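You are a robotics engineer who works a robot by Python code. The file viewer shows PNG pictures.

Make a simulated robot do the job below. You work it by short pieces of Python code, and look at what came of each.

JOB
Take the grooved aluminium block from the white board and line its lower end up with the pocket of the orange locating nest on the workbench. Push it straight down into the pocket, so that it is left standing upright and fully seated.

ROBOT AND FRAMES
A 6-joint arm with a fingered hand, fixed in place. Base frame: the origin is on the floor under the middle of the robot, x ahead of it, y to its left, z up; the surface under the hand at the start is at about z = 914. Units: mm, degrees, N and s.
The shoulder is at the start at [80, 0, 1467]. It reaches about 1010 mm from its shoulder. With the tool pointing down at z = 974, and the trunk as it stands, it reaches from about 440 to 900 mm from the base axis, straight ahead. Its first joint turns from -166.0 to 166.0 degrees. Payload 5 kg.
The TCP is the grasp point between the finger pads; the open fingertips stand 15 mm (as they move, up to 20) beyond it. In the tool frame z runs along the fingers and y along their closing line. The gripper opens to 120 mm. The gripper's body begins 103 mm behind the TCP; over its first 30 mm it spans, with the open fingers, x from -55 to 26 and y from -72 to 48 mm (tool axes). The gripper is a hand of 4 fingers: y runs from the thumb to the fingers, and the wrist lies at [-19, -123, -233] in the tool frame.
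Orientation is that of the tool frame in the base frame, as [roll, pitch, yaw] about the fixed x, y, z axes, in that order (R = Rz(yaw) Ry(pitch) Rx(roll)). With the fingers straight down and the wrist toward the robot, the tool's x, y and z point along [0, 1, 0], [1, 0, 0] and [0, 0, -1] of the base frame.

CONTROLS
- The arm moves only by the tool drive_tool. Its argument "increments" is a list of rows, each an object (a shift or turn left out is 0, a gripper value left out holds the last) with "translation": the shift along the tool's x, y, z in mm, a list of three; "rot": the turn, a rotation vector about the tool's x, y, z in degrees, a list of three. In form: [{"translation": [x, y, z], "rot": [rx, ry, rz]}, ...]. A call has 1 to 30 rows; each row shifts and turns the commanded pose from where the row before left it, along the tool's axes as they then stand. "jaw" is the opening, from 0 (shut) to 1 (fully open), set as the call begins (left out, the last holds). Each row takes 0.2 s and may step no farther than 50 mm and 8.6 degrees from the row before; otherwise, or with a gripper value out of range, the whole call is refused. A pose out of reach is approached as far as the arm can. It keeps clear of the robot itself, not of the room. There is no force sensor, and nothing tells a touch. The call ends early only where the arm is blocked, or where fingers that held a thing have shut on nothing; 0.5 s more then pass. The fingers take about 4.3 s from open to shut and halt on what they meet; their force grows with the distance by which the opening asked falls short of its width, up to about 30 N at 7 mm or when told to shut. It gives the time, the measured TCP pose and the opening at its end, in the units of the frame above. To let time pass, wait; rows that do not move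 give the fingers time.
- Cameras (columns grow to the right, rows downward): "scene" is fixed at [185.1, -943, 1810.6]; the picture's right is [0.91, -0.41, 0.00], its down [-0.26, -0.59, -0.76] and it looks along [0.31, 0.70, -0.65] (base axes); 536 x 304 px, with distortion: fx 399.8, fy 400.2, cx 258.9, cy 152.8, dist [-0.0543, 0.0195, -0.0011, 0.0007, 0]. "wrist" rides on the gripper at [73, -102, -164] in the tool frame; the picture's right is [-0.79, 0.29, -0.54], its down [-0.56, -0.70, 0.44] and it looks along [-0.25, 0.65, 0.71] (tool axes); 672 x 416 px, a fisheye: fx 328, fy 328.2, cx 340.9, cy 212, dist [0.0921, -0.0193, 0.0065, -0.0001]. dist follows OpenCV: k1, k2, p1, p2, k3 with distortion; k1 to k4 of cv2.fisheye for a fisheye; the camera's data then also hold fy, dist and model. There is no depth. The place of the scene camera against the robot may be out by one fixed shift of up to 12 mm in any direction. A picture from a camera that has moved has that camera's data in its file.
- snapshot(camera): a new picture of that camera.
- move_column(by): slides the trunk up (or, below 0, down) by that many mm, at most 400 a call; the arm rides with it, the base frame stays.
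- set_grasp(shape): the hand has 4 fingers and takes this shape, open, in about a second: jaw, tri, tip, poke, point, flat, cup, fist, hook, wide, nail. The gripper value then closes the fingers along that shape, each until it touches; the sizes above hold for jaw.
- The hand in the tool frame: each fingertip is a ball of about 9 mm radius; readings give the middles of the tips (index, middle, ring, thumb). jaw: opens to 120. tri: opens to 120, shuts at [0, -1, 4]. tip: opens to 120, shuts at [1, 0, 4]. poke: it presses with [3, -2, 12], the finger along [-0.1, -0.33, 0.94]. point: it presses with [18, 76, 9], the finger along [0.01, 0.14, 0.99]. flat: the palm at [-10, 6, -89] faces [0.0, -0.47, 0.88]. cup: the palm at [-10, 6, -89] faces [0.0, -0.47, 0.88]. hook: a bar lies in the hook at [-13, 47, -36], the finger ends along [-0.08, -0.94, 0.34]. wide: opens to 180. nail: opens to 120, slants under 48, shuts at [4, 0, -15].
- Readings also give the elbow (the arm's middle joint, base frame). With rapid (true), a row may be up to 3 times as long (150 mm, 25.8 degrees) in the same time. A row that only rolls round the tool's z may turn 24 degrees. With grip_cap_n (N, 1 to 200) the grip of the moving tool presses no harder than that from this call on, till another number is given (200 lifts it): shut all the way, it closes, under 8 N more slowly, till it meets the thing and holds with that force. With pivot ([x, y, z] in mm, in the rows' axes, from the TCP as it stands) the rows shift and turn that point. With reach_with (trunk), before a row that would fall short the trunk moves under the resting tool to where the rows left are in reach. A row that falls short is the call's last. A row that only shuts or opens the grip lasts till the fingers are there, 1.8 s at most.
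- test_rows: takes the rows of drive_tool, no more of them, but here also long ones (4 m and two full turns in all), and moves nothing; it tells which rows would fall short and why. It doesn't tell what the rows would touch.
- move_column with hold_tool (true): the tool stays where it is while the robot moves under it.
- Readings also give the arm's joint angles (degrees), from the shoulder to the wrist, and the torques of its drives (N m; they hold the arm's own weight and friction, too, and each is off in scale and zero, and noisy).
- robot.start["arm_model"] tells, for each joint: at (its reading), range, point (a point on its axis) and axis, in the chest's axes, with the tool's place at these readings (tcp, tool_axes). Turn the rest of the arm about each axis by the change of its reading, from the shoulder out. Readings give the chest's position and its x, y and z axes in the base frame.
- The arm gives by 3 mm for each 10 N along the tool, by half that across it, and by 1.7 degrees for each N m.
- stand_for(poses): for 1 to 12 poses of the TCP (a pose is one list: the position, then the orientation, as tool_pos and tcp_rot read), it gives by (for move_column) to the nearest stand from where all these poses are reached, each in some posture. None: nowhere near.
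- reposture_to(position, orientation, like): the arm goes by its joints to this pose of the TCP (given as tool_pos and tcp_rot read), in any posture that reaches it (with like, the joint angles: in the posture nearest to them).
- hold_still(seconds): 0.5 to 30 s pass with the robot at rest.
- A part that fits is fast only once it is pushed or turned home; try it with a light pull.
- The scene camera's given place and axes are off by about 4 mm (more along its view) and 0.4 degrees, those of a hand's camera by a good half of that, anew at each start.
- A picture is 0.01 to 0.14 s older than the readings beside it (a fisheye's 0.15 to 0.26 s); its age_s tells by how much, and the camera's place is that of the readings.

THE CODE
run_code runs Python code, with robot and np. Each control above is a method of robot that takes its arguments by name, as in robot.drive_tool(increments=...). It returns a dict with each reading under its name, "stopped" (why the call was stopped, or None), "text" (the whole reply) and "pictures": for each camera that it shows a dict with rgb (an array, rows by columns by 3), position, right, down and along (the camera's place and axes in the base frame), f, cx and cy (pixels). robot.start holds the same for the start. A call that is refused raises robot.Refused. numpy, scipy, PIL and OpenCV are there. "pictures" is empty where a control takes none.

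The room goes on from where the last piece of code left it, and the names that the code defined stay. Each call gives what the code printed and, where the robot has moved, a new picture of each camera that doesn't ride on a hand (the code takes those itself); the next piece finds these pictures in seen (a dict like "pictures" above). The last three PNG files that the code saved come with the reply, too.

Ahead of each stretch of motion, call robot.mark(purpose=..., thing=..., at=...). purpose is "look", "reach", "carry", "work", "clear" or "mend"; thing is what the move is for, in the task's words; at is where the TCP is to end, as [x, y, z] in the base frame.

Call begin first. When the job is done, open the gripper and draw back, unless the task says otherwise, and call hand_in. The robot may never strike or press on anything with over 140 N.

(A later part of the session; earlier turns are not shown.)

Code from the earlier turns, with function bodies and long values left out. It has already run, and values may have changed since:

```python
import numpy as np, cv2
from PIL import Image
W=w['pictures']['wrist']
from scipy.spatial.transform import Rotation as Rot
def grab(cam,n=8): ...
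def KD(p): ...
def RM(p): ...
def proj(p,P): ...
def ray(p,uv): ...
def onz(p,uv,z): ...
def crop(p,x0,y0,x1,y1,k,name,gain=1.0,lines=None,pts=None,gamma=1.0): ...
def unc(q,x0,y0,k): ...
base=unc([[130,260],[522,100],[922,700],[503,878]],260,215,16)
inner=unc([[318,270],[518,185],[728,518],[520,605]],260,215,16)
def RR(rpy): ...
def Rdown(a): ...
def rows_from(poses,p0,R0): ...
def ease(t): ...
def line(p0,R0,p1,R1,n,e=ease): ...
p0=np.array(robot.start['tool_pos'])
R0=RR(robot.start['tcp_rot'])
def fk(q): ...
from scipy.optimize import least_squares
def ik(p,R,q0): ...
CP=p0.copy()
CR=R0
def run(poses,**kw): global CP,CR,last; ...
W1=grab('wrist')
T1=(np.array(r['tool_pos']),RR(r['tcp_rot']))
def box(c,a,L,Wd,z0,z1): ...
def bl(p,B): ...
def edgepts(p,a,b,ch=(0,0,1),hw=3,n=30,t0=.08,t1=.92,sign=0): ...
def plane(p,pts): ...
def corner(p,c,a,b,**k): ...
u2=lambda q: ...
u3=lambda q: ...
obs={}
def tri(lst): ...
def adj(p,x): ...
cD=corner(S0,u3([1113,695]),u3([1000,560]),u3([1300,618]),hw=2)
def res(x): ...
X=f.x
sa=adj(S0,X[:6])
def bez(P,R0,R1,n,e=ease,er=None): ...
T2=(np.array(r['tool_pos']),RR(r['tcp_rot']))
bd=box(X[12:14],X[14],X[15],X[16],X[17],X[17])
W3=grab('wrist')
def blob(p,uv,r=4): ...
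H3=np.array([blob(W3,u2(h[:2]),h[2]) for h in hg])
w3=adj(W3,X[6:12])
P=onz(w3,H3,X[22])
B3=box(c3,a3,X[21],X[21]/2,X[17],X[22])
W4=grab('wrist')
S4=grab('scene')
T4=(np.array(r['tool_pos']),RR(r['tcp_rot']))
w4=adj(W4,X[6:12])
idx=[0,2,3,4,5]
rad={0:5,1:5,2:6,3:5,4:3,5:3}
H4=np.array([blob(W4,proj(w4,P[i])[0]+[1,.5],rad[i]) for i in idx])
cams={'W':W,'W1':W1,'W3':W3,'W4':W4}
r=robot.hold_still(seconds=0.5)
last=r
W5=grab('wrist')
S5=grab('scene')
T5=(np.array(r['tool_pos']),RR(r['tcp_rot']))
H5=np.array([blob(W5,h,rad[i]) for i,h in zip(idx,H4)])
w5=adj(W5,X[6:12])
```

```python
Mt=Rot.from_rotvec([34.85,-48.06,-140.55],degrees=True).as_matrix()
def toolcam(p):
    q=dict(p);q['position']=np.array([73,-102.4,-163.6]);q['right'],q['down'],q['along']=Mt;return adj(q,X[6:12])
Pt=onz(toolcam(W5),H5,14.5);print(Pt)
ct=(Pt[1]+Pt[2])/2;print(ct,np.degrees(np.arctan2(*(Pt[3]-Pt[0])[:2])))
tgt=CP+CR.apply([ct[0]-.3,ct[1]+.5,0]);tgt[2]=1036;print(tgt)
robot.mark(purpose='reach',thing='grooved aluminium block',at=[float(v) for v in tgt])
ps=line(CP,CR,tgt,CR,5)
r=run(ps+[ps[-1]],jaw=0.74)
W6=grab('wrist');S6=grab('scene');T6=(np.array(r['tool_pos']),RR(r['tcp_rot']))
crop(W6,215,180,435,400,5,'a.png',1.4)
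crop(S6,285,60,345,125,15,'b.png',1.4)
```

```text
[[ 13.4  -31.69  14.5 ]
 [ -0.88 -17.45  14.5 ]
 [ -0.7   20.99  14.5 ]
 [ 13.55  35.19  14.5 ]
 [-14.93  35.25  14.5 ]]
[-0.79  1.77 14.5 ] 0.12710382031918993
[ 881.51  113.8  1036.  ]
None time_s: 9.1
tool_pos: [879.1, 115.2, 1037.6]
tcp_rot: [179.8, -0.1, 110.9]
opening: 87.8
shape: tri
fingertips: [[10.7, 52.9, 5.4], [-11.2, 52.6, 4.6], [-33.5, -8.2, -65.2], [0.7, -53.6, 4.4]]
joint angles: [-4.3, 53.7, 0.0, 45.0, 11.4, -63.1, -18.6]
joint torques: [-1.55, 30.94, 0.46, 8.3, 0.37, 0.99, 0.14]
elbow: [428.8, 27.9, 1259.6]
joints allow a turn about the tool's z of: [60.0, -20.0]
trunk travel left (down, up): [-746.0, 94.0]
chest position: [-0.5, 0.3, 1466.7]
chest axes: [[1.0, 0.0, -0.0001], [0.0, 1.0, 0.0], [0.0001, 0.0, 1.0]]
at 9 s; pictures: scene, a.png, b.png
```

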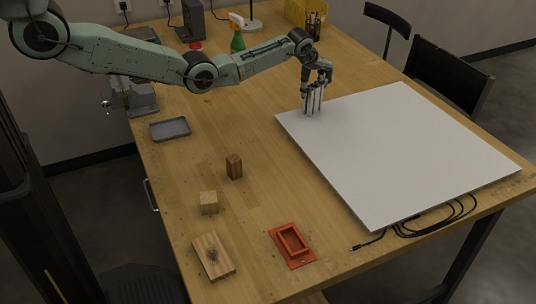

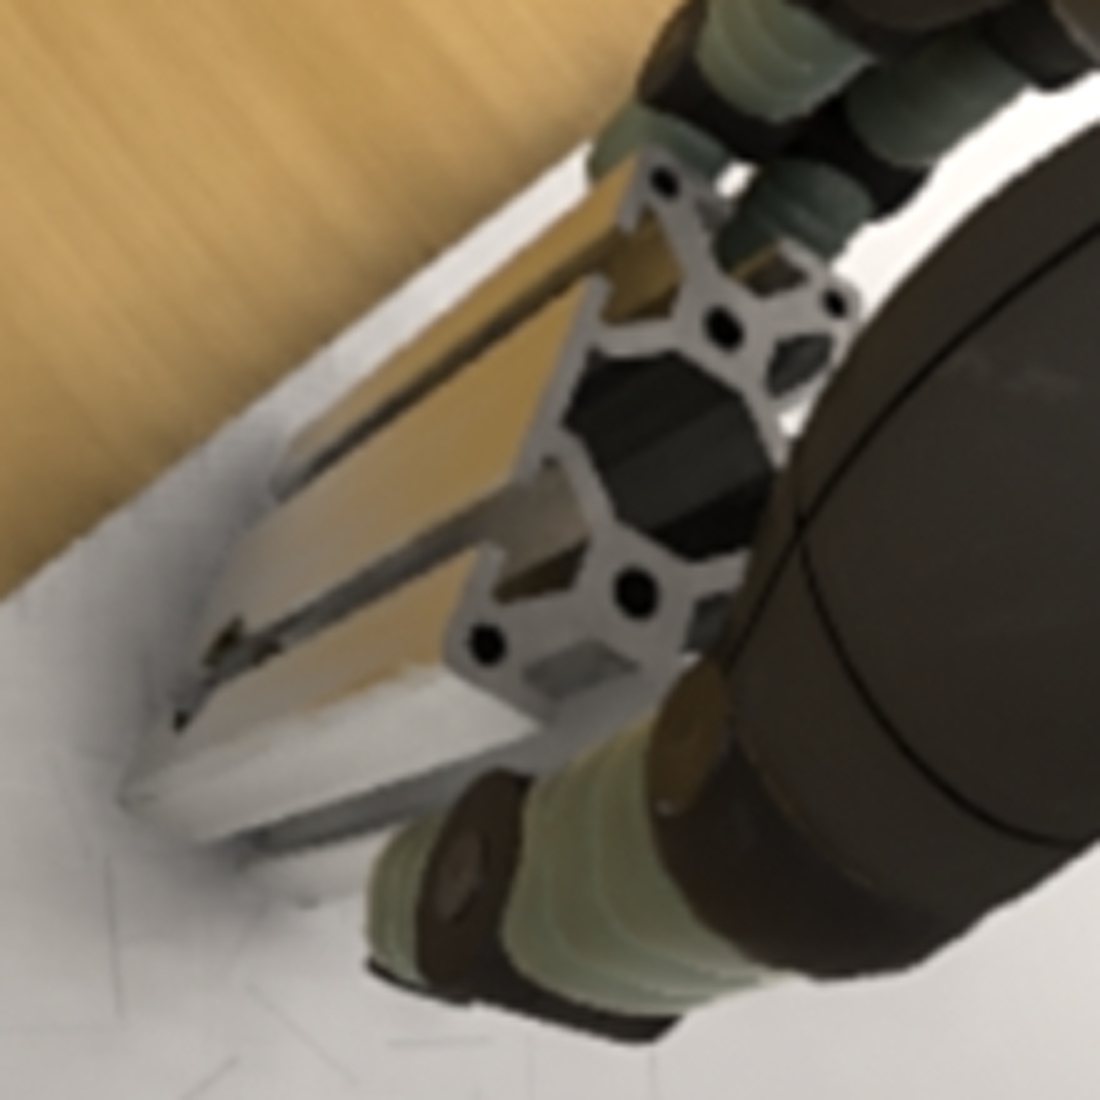

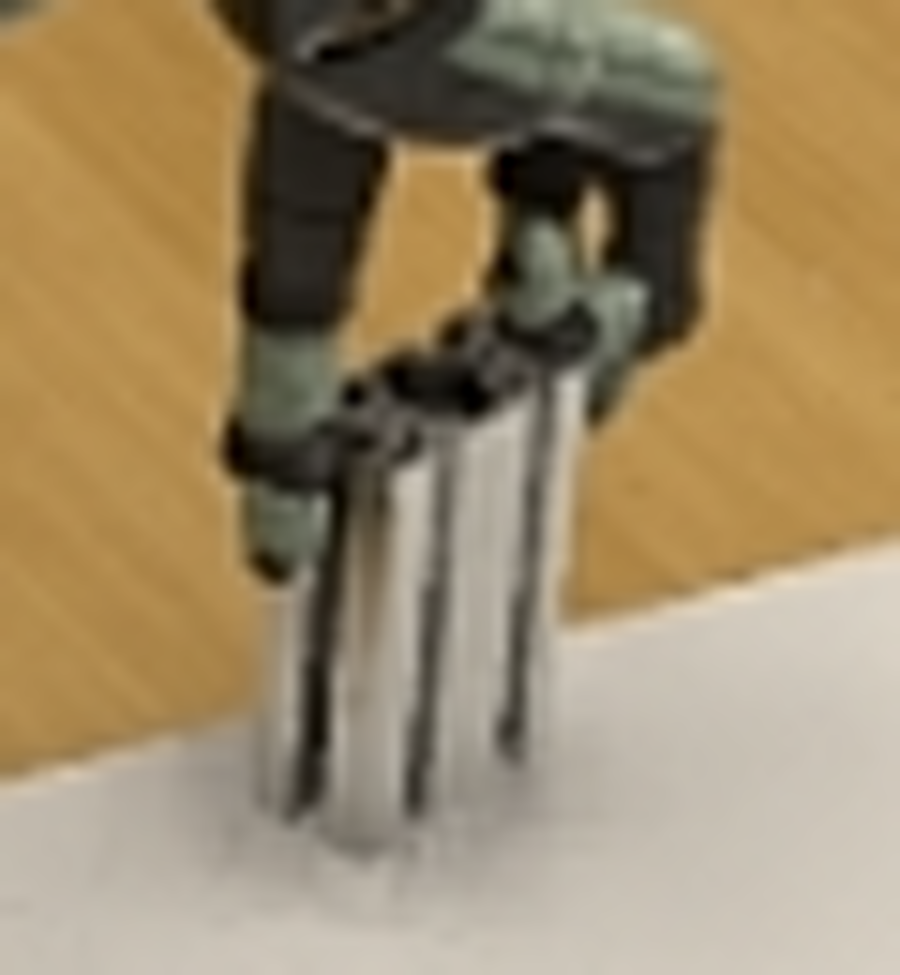

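```python
g6=unc([[486,645],[636,594],[724,327],[664,181],[835,300]],215,180,5);rad={0:6,2:7,3:5,4:4,5:3}
H6=np.array([blob(W6,h,rad[i]) for i,h in zip(idx,g6)])
def holes(s,k=.372): return np.array([[k*s,-(.5+k)*s,0],[0,-s/2,0],[0,s/2,0],[k*s,(.5+k)*s,0],[-k*s,(.5+k)*s,0]])
def pnp(p,H,s,x0=(0,0,-14,0,0,0)):
    c=toolcam(p)
    f=least_squares(lambda x:(proj(c,Rot.from_rotvec(x[3:],degrees=True).apply(holes(s))+x[:3])-H).ravel(),x0)
    return f.x,np.abs(f.fun).max()
for s_ in(36,37,38,39):
    print(s_,pnp(W5,H5,s_),pnp(W6,H6,s_))
```

```text
36 (array([ 3.76, -4.72,  3.52,  0.06,  0.11, -0.15]), np.float64(0.08770183371979101)) (array([  5.39,  -7.5 , -24.18,   0.68,   0.01,  -0.02]), np.float64(0.1358748408044903))
37 (array([ 1.85, -2.  ,  8.12,  0.06,  0.11, -0.15]), np.float64(0.08770183864828596)) (array([  3.53,  -4.86, -20.35,   0.68,   0.01,  -0.02]), np.float64(0.13587459858229067))
38 (array([-0.05,  0.73, 12.72,  0.06,  0.11, -0.15]), np.float64(0.08770215068381049)) (array([  1.67,  -2.22, -16.52,   0.68,   0.01,  -0.02]), np.float64(0.13587451305846798))
39 (array([-1.96,  3.45, 17.32,  0.06,  0.11, -0.15]), np.float64(0.0877019126072014)) (array([ -0.18,   0.43, -12.7 ,   0.68,   0.01,  -0.02]), np.float64(0.13587430164233183))
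at 9 s; pictures: none, as the robot has not moved
```

```python
robot.mark(purpose='reach',thing='grooved aluminium block',at=[float(v) for v in CP])
r=run([(CP,CR)]*2,jaw=0)
W7=grab('wrist');S7=grab('scene');T7=(np.array(r['tool_pos']),RR(r['tcp_rot']))
H7=np.array([blob(W7,h,rad[i]) for i,h in zip(idx,H6)])
for s_ in(37,38,39): print(s_,pnp(W7,H7,s_))
crop(W7,215,180,435,400,5,'a.png',1.4,None,H7)
crop(S7,285,60,345,125,15,'b.png',1.4)
```

```text
None time_s: 11.0
tool_pos: [880.7, 114.8, 1037.4]
tcp_rot: [179.8, -0.2, 110.9]
opening: 64.8
shape: tri
fingertips: [[10.5, 43.7, 4.0], [-12.5, 44.4, 5.5], [-33.0, -6.6, -73.9], [0.4, -44.1, 3.8]]
joint angles: [-4.3, 53.8, 0.0, 44.7, 11.4, -63.0, -18.7]
joint torques: [-1.54, 31.57, 0.34, 8.3, 0.53, 1.03, 0.11]
elbow: [431.6, 28.9, 1257.9]
joints allow a turn about the tool's z of: [60.0, -20.0]
trunk travel left (down, up): [-746.0, 94.0]
chest position: [-0.4, 0.3, 1466.7]
chest axes: [[1.0, 0.0, -0.0002], [0.0, 1.0, 0.0], [0.0002, 0.0, 1.0]]
37 (array([  2.74,  -6.23, -20.25,   0.24,  -0.11,   0.25]), np.float64(0.10184896925619569))
38 (array([  0.86,  -3.63, -16.42,   0.24,  -0.11,   0.25]), np.float64(0.10184891734303392))
39 (array([ -1.02,  -1.02, -12.58,   0.24,  -0.11,   0.25]), np.float64(0.10184862481844448))
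at 11 s; pictures: scene, a.png, b.png
```

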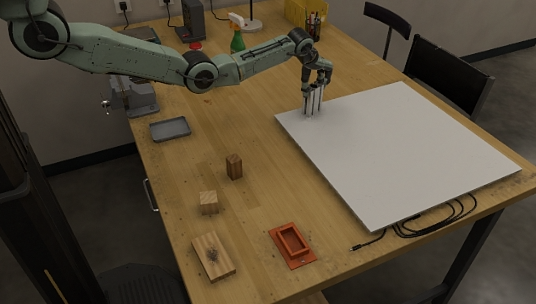

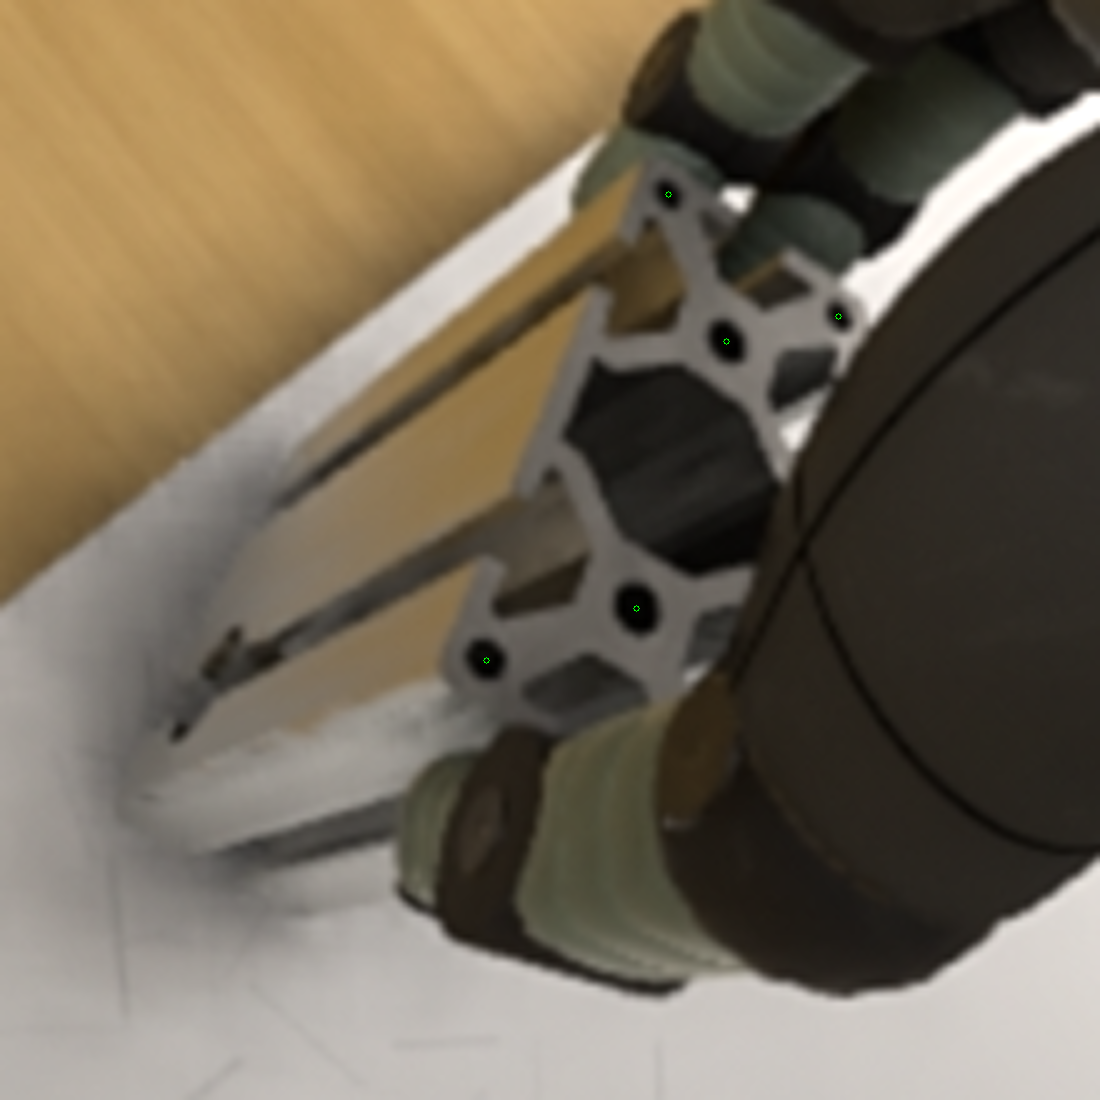

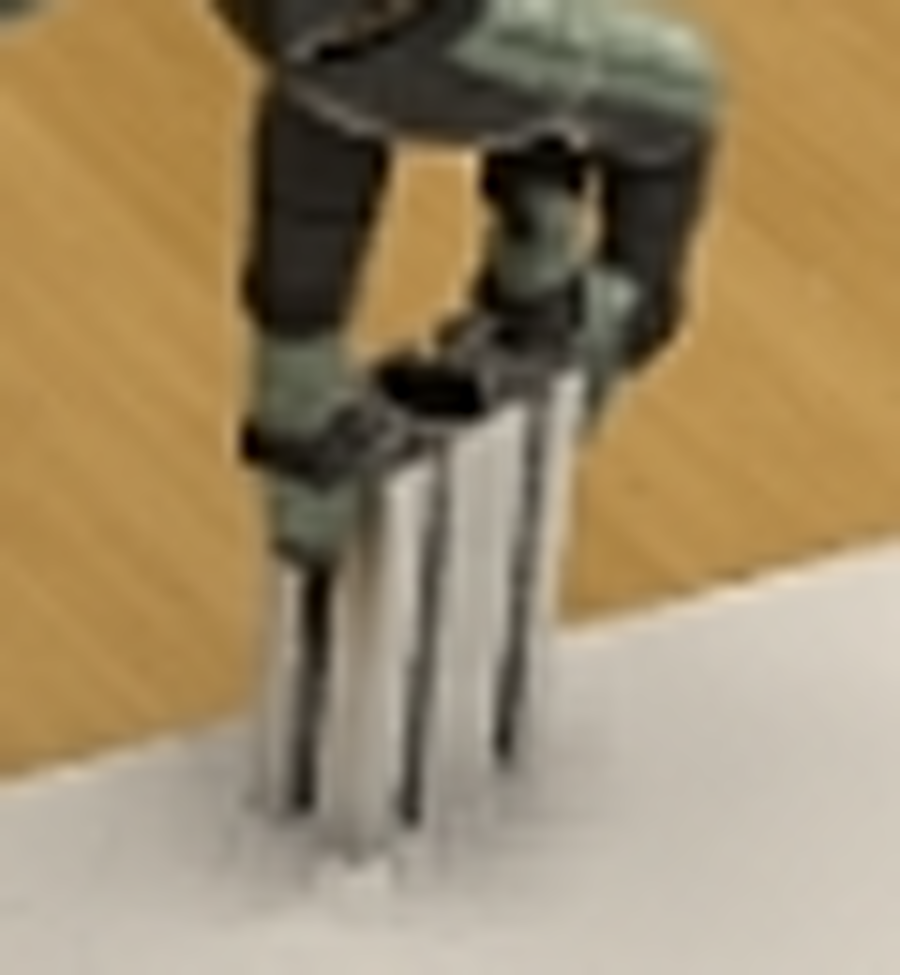

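```python
robot.mark(purpose='carry',thing='grooved aluminium block',at=[533,-384,1065])
r=run(line(CP,CR,CP+[0,0,35],CR,5))
W8=grab('wrist');S8=grab('scene');T8=(np.array(r['tool_pos']),RR(r['tcp_rot']))
H8=np.array([blob(W8,h,rad[i]) for i,h in zip(idx,H7)])
print(pnp(W8,H8,38))
crop(W8,215,180,435,400,5,'a.png',1.4,None,H8)
crop(S8,260,215,325,275,16,'b.png',1.4,None,np.r_[inner,base])
```

```text
None time_s: 12.4
tool_pos: [880.2, 115.0, 1073.4]
tcp_rot: [179.8, -0.1, 110.9]
opening: 64.2
shape: tri
fingertips: [[10.5, 43.7, 4.0], [-12.5, 44.4, 5.5], [-33.6, -4.7, -77.2], [0.4, -44.1, 3.8]]
joint angles: [-4.2, 54.7, 0.0, 48.9, 11.0, -67.9, -17.6]
joint torques: [-1.42, 33.76, 0.38, 8.99, 0.62, 1.14, 0.1]
elbow: [432.3, 27.1, 1260.5]
joints allow a turn about the tool's z of: [70.0, -20.0]
trunk travel left (down, up): [-746.0, 94.0]
chest position: [0.0, 0.4, 1466.7]
chest axes: [[1.0, 0.0, -0.0004], [0.0, 1.0, -0.0001], [0.0004, 0.0001, 1.0]]
(array([  1.08,  -3.72, -16.35,   0.21,  -0.08,   0.52]), np.float64(0.11479190341145795))
at 12 s; pictures: scene, a.png, b.png
```

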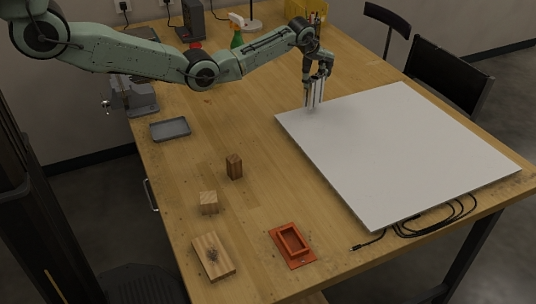

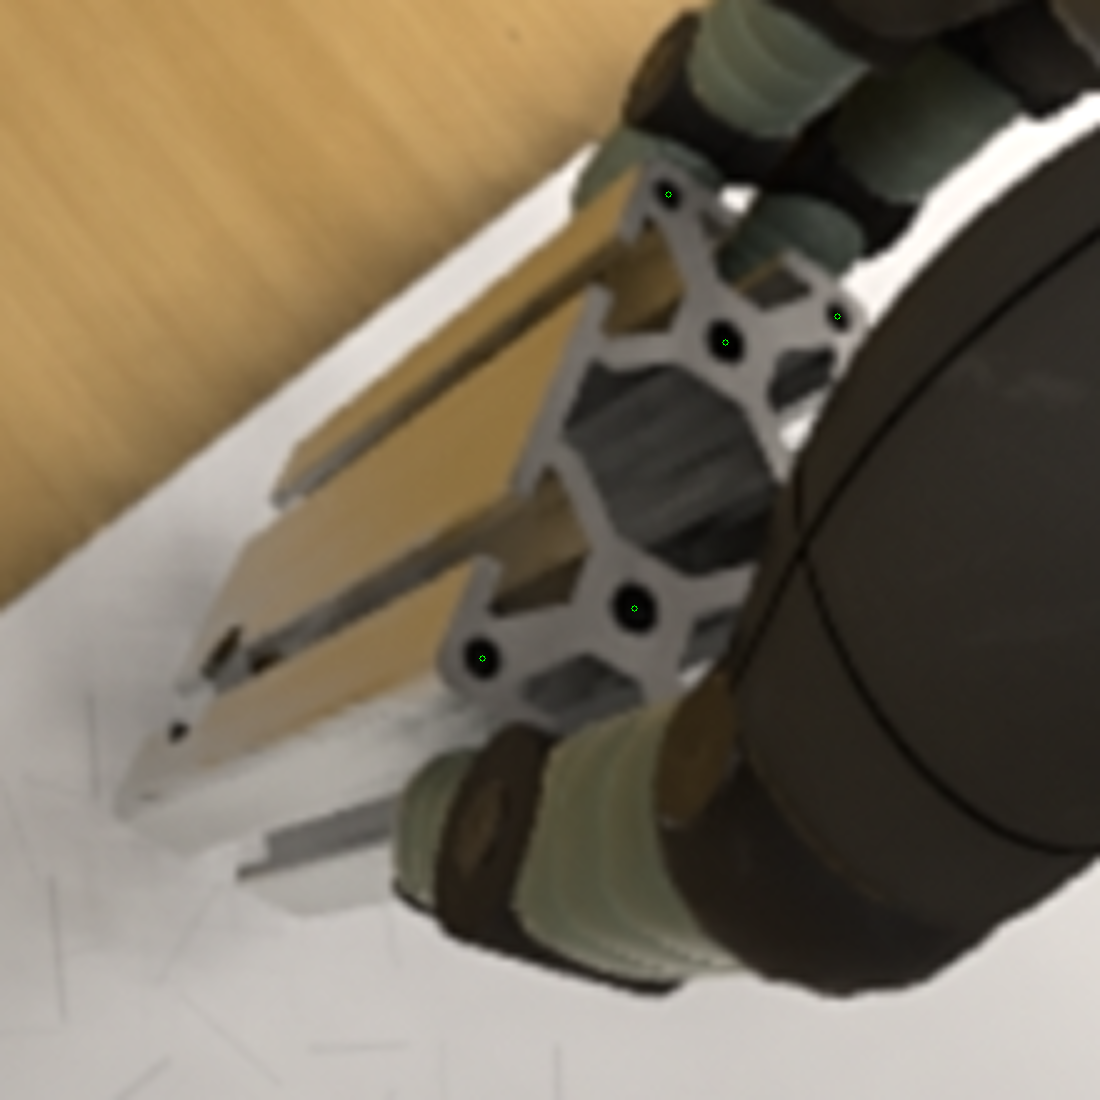

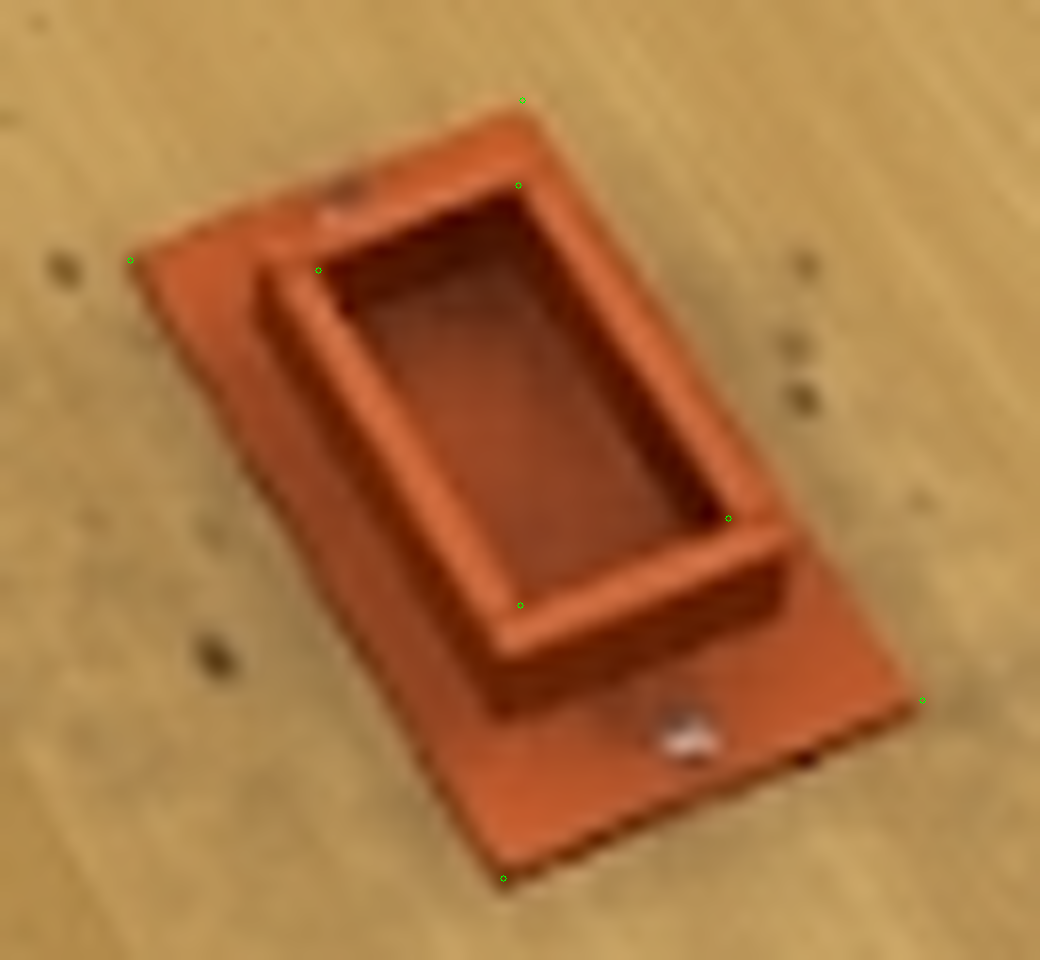

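```python
robot.mark(purpose='carry',thing='grooved aluminium block',at=[533,-386,1105])
ps=bez([CP,(830,20,1115),(560,-350,1125),(533,-386,1105)],CR,Rdown(-90),22)
ps+=[ps[-1]]*2
print(robot.test_rows(increments=rows_from(ps,CP,CR))['text'])
r=run(ps)
W9=grab('wrist');S9=grab('scene');T9=(np.array(r['tool_pos']),RR(r['tcp_rot']))
H9=np.array([blob(W9,h,rad[i]) for i,h in zip(idx,H8)])
print(pnp(W9,H9,38))
crop(W9,0,0,672,416,2,'a.png',1.2)
crop(W9,165,250,315,416,6,'b.png',1.4)
```

```text
every row is in reach
fingertips at the last pose, as now bent (base frame): [[543.0, -430.0, 1101.0], [520.0, -430.0, 1101.0], [499.0, -381.0, 1184.0], [532.0, -342.0, 1102.0]]
Traceback (most recent call last):
  File "code19", line 6, in <module>
    r=run(ps)
  File "code5", line 7, in run
    r=robot.drive_tool(increments=rows_from(poses,CP,CR),**kw)
Refused: row 10 steps farther than a row can; nothing moved
at 12 s; pictures: scene
```

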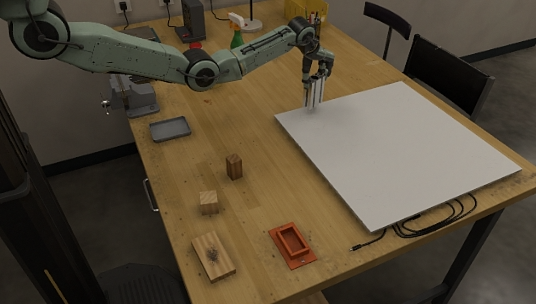

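```python
robot.mark(purpose='carry',thing='grooved aluminium block',at=[533,-386,1105])
ps=bez([CP,(780,-35,1115),(620,-260,1125),(533,-386,1105)],CR,Rdown(-90),23)
ps+=[ps[-1]]*2
print(max(np.linalg.norm(x['translation']) for x in rows_from(ps,CP,CR)))
r=run(ps)
W9=grab('wrist');S9=grab('scene');T9=(np.array(r['tool_pos']),RR(r['tcp_rot']))
H9=np.array([blob(W9,h,rad[i]) for i,h in zip(idx,H8)])
print(pnp(W9,H9,38))
crop(W9,0,0,672,416,2,'a.png',1.2)
crop(W9,165,250,315,416,6,'b.png',1.4)
```

```text
43.3181563962241
None time_s: 17.5
tool_pos: [531.4, -386.4, 1106.3]
tcp_rot: [-179.7, 0.3, 0.3]
opening: 64.0
shape: tri
fingertips: [[10.5, 43.7, 4.0], [-12.0, 44.3, 4.4], [-33.6, -4.7, -77.2], [0.4, -44.1, 3.8]]
joint angles: [31.5, 29.7, 0.0, 104.2, -32.7, -109.3, 40.4]
joint torques: [-1.64, 23.06, 0.32, 6.8, -1.07, 1.1, 0.12]
elbow: [281.2, -122.6, 1130.9]
joints allow a turn about the tool's z of: [10.0, -120.0]
trunk travel left (down, up): [-746.0, 94.0]
chest position: [-0.2, -0.0, 1466.7]
chest axes: [[1.0, 0.0, -0.0003], [0.0, 1.0, 0.0002], [0.0003, -0.0002, 1.0]]
(array([  0.79,  -3.56, -16.21,   0.32,  -0.1 ,  -0.18]), np.float64(0.15887382963171603))
at 18 s; pictures: scene, a.png, b.png
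```

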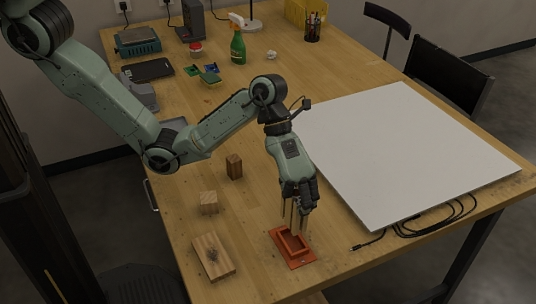

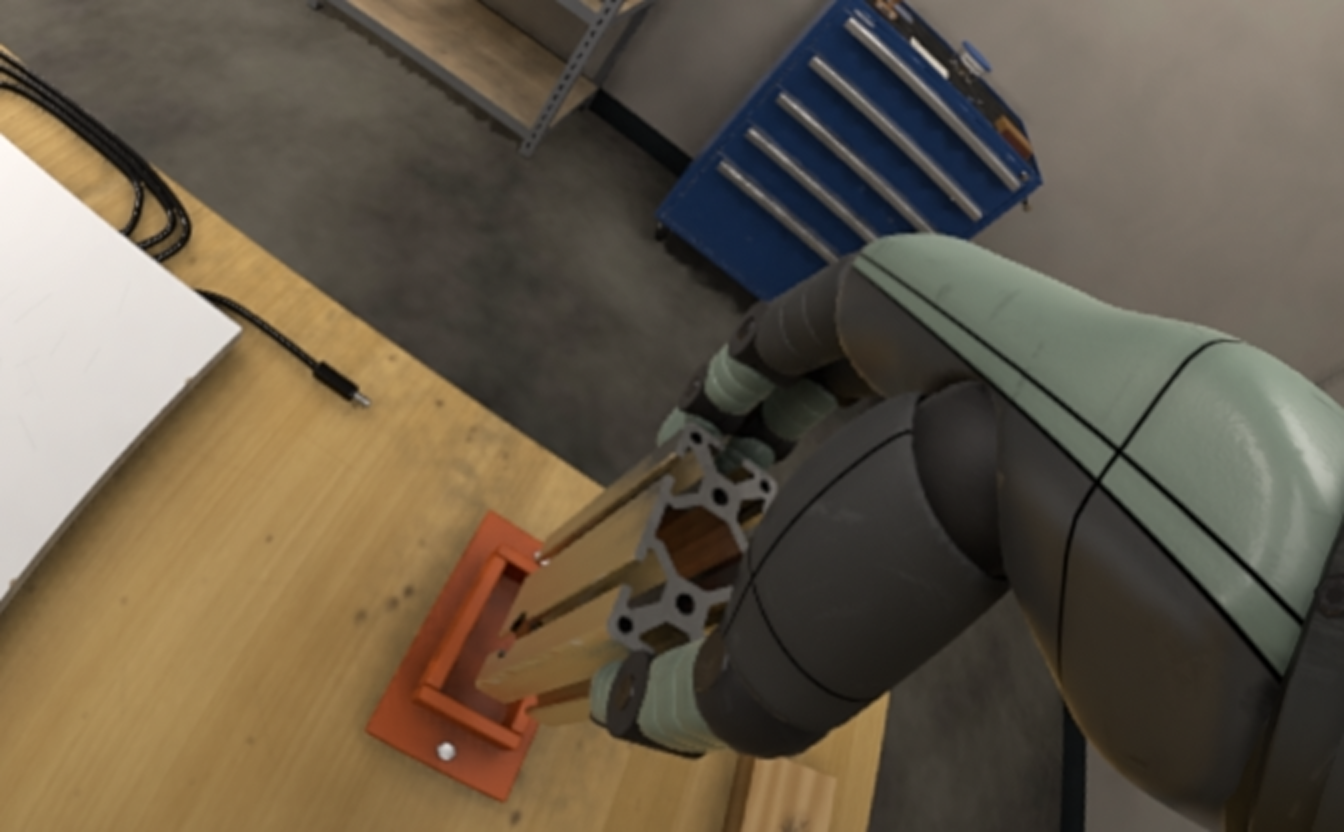

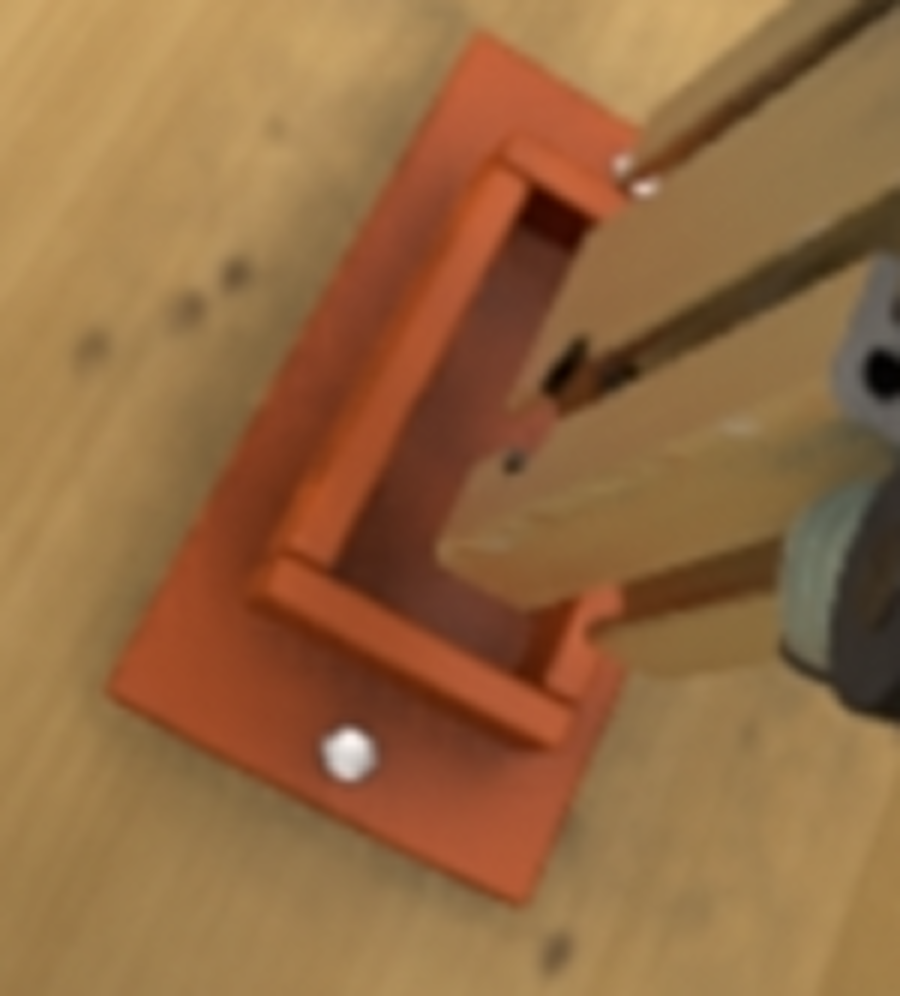

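```python
w9=adj(W9,X[6:12]);U=lambda q:unc(q,165,250,6)
fl=U([[480,28],[105,690],[524,905]]);inn=U([[530,182],[333,570],[542,686]])
print(onz(w9,fl,917))
for z in(933,937):
    I=onz(w9,inn,z);print(I,np.linalg.norm(np.diff(I,axis=0),axis=1),(I[0]+I[2])/2)
for a,b in zip(np.r_[fl,inn],np.r_[base[[2,1,0]],inner[[2,1,0]]]): print(tri([(w9,a),(sa,b)]))
cD9=corner(W9,u2([241,329]),u2([20,152]),u2([60,530]));print(cD9,u2([241,329]),onz(w9,cD9,934.3),bd[0],tri([(w9,cD9),(sa,cD)]))
crop(W9,195,325,285,390,14,'a.png',1.6)
crop(W9,225,250,295,325,14,'b.png',1.6)
crop(S9,260,180,330,275,11,'c.png',1.6)
```

```text
[[ 569.93 -460.12  917.  ]
 [ 569.97 -319.37  917.  ]
 [ 490.02 -319.39  917.  ]]
[[ 549.37 -431.25  933.  ]
 [ 548.22 -352.65  933.  ]
 [ 507.66 -352.16  933.  ]] [78.61 40.55] [ 528.51 -391.71  933.  ]
[[ 550.01 -429.5   937.  ]
 [ 548.88 -351.84  937.  ]
 [ 508.81 -351.37  937.  ]] [77.67 40.07] [ 529.41 -390.43  937.  ]
(array([ 569.87, -458.9 ,  919.12]), [array([0.13, 0.23]), array([ 0.12, -0.01])])
(array([ 569.84, -319.  ,  918.75]), [array([0.17, 0.33]), array([0.12, 0.02])])
(array([ 490.39, -319.91,  916.31]), [array([-0.33, -0.64]), array([-0.25, -0.09])])
(array([ 549.83, -427.28,  940.94]), [array([0.44, 0.79]), array([0.37, 0.01])])
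(array([ 549.81, -351.09,  941.42]), [array([-0.12, -0.22]), array([-0.09, -0.01])])
(array([ 510.31, -351.41,  939.53]), [array([-0.45, -0.84]), array([-0.34, -0.08])])
[121.12 163.56] [120.25 164.25] [[ 742.22 -456.28  934.3 ]] [ 740.74 -454.23  934.23] (array([ 740.78, -455.1 ,  936.05]), [array([0.32, 0.52]), array([ 0.22, -0.11])])
at 18 s; pictures: a.png, b.png, c.png
```

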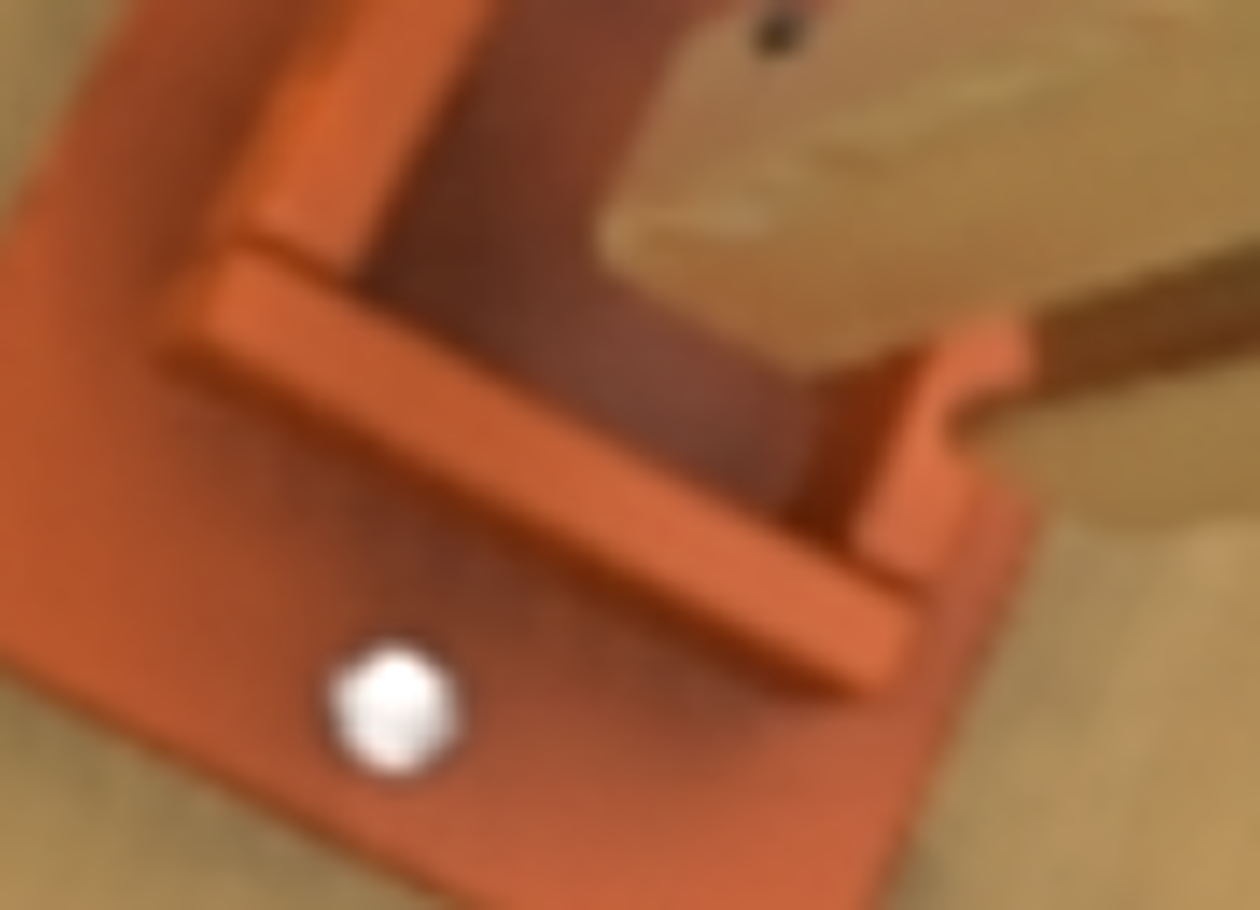

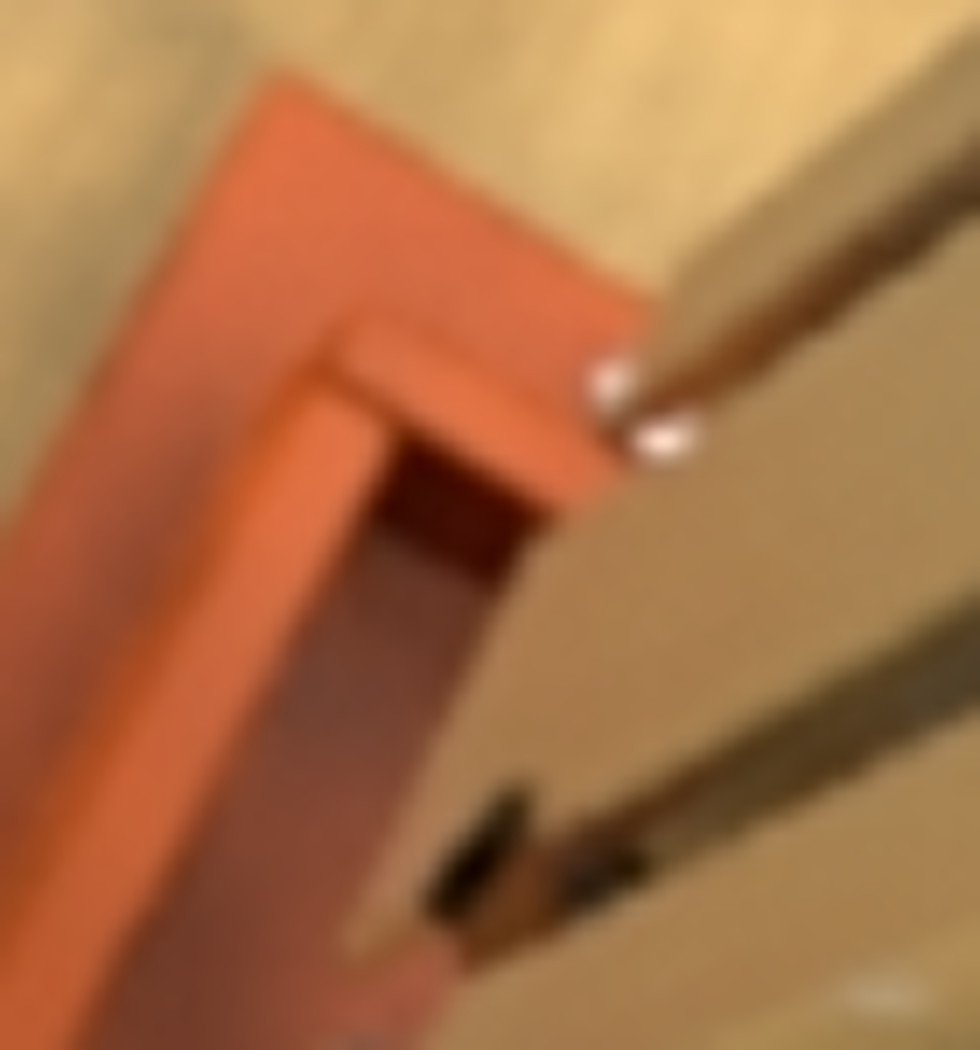

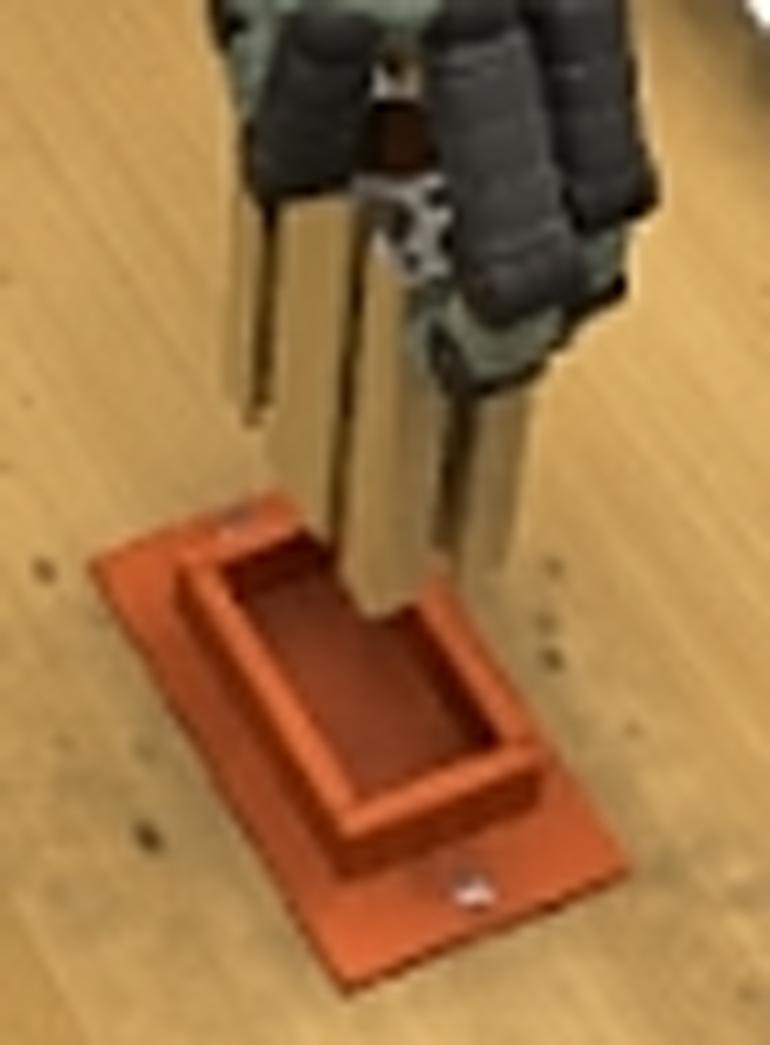

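```python
def rectify(p,T,xr,yr,k=12,gain=1.4):
    xs=np.arange(xr[0],xr[1],1/k);ys=np.arange(yr[1],yr[0],-1/k)
    gx,gy=np.meshgrid(xs,ys);Pw=T(np.c_[gx.ravel(),gy.ravel(),0*gx.ravel()])
    uv=proj(p,Pw).reshape(*gx.shape,2).astype(np.float32)
    im=cv2.remap(p['avg'].astype(np.float32),uv[...,0],uv[...,1],cv2.INTER_CUBIC)
    return np.clip(im*gain,0,255),xs,ys
def poseT(x,dz=0): return lambda Q:Rot.from_rotvec(x[3:6],degrees=True).apply(np.array(Q,float)+[0,0,dz])+x[:3]
def drawrect(im,xs,ys,w,l):
    im=np.ascontiguousarray(im.astype(np.uint8));k=1/(xs[1]-xs[0])
    cv2.rectangle(im,(int(round((-w/2-xs[0])*k)),int(round((ys[0]-l/2)*k))),(int(round((w/2-xs[0])*k)),int(round((ys[0]+l/2)*k))),(0,255,255),1);return im
ims=[]
for Wk,Hk,x0 in((W3,H3[idx],(47,38,14,0,0,-8)),(W5,H5,(0,0,14,0,0,0)),(W9,H9,(0,0,-14,0,0,0))):
    x,e=pnp(Wk,Hk,38,x0);print(x,e)
    im,xs,ys=rectify(toolcam(Wk),poseT(x),(-23,23),(-42,42),11);ims.append(drawrect(im,xs,ys,38,76))
Image.fromarray(np.hstack(ims)).save('a.png')
ims=[]
for Wk,Hk,h in((W8,H8,120),(W9,H9,120),(W9,H9,124)):
    x,e=pnp(Wk,Hk,38)
    im,xs,ys=rectify(toolcam(Wk),poseT(x,h),(-23,23),(-42,42),11);ims.append(drawrect(im,xs,ys,38,76))
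Image.fromarray(np.hstack(ims)).save('b.png')
```

```text
[47.06 39.39 15.91 -0.26 -0.15 -7.82] 0.07941214450471534
[-0.05  0.73 12.72  0.06  0.11 -0.15] 0.08770178313557153
[  0.79  -3.56 -16.21   0.32  -0.1   -0.18] 0.15887382963171603
at 18 s; pictures: a.png, b.png
```

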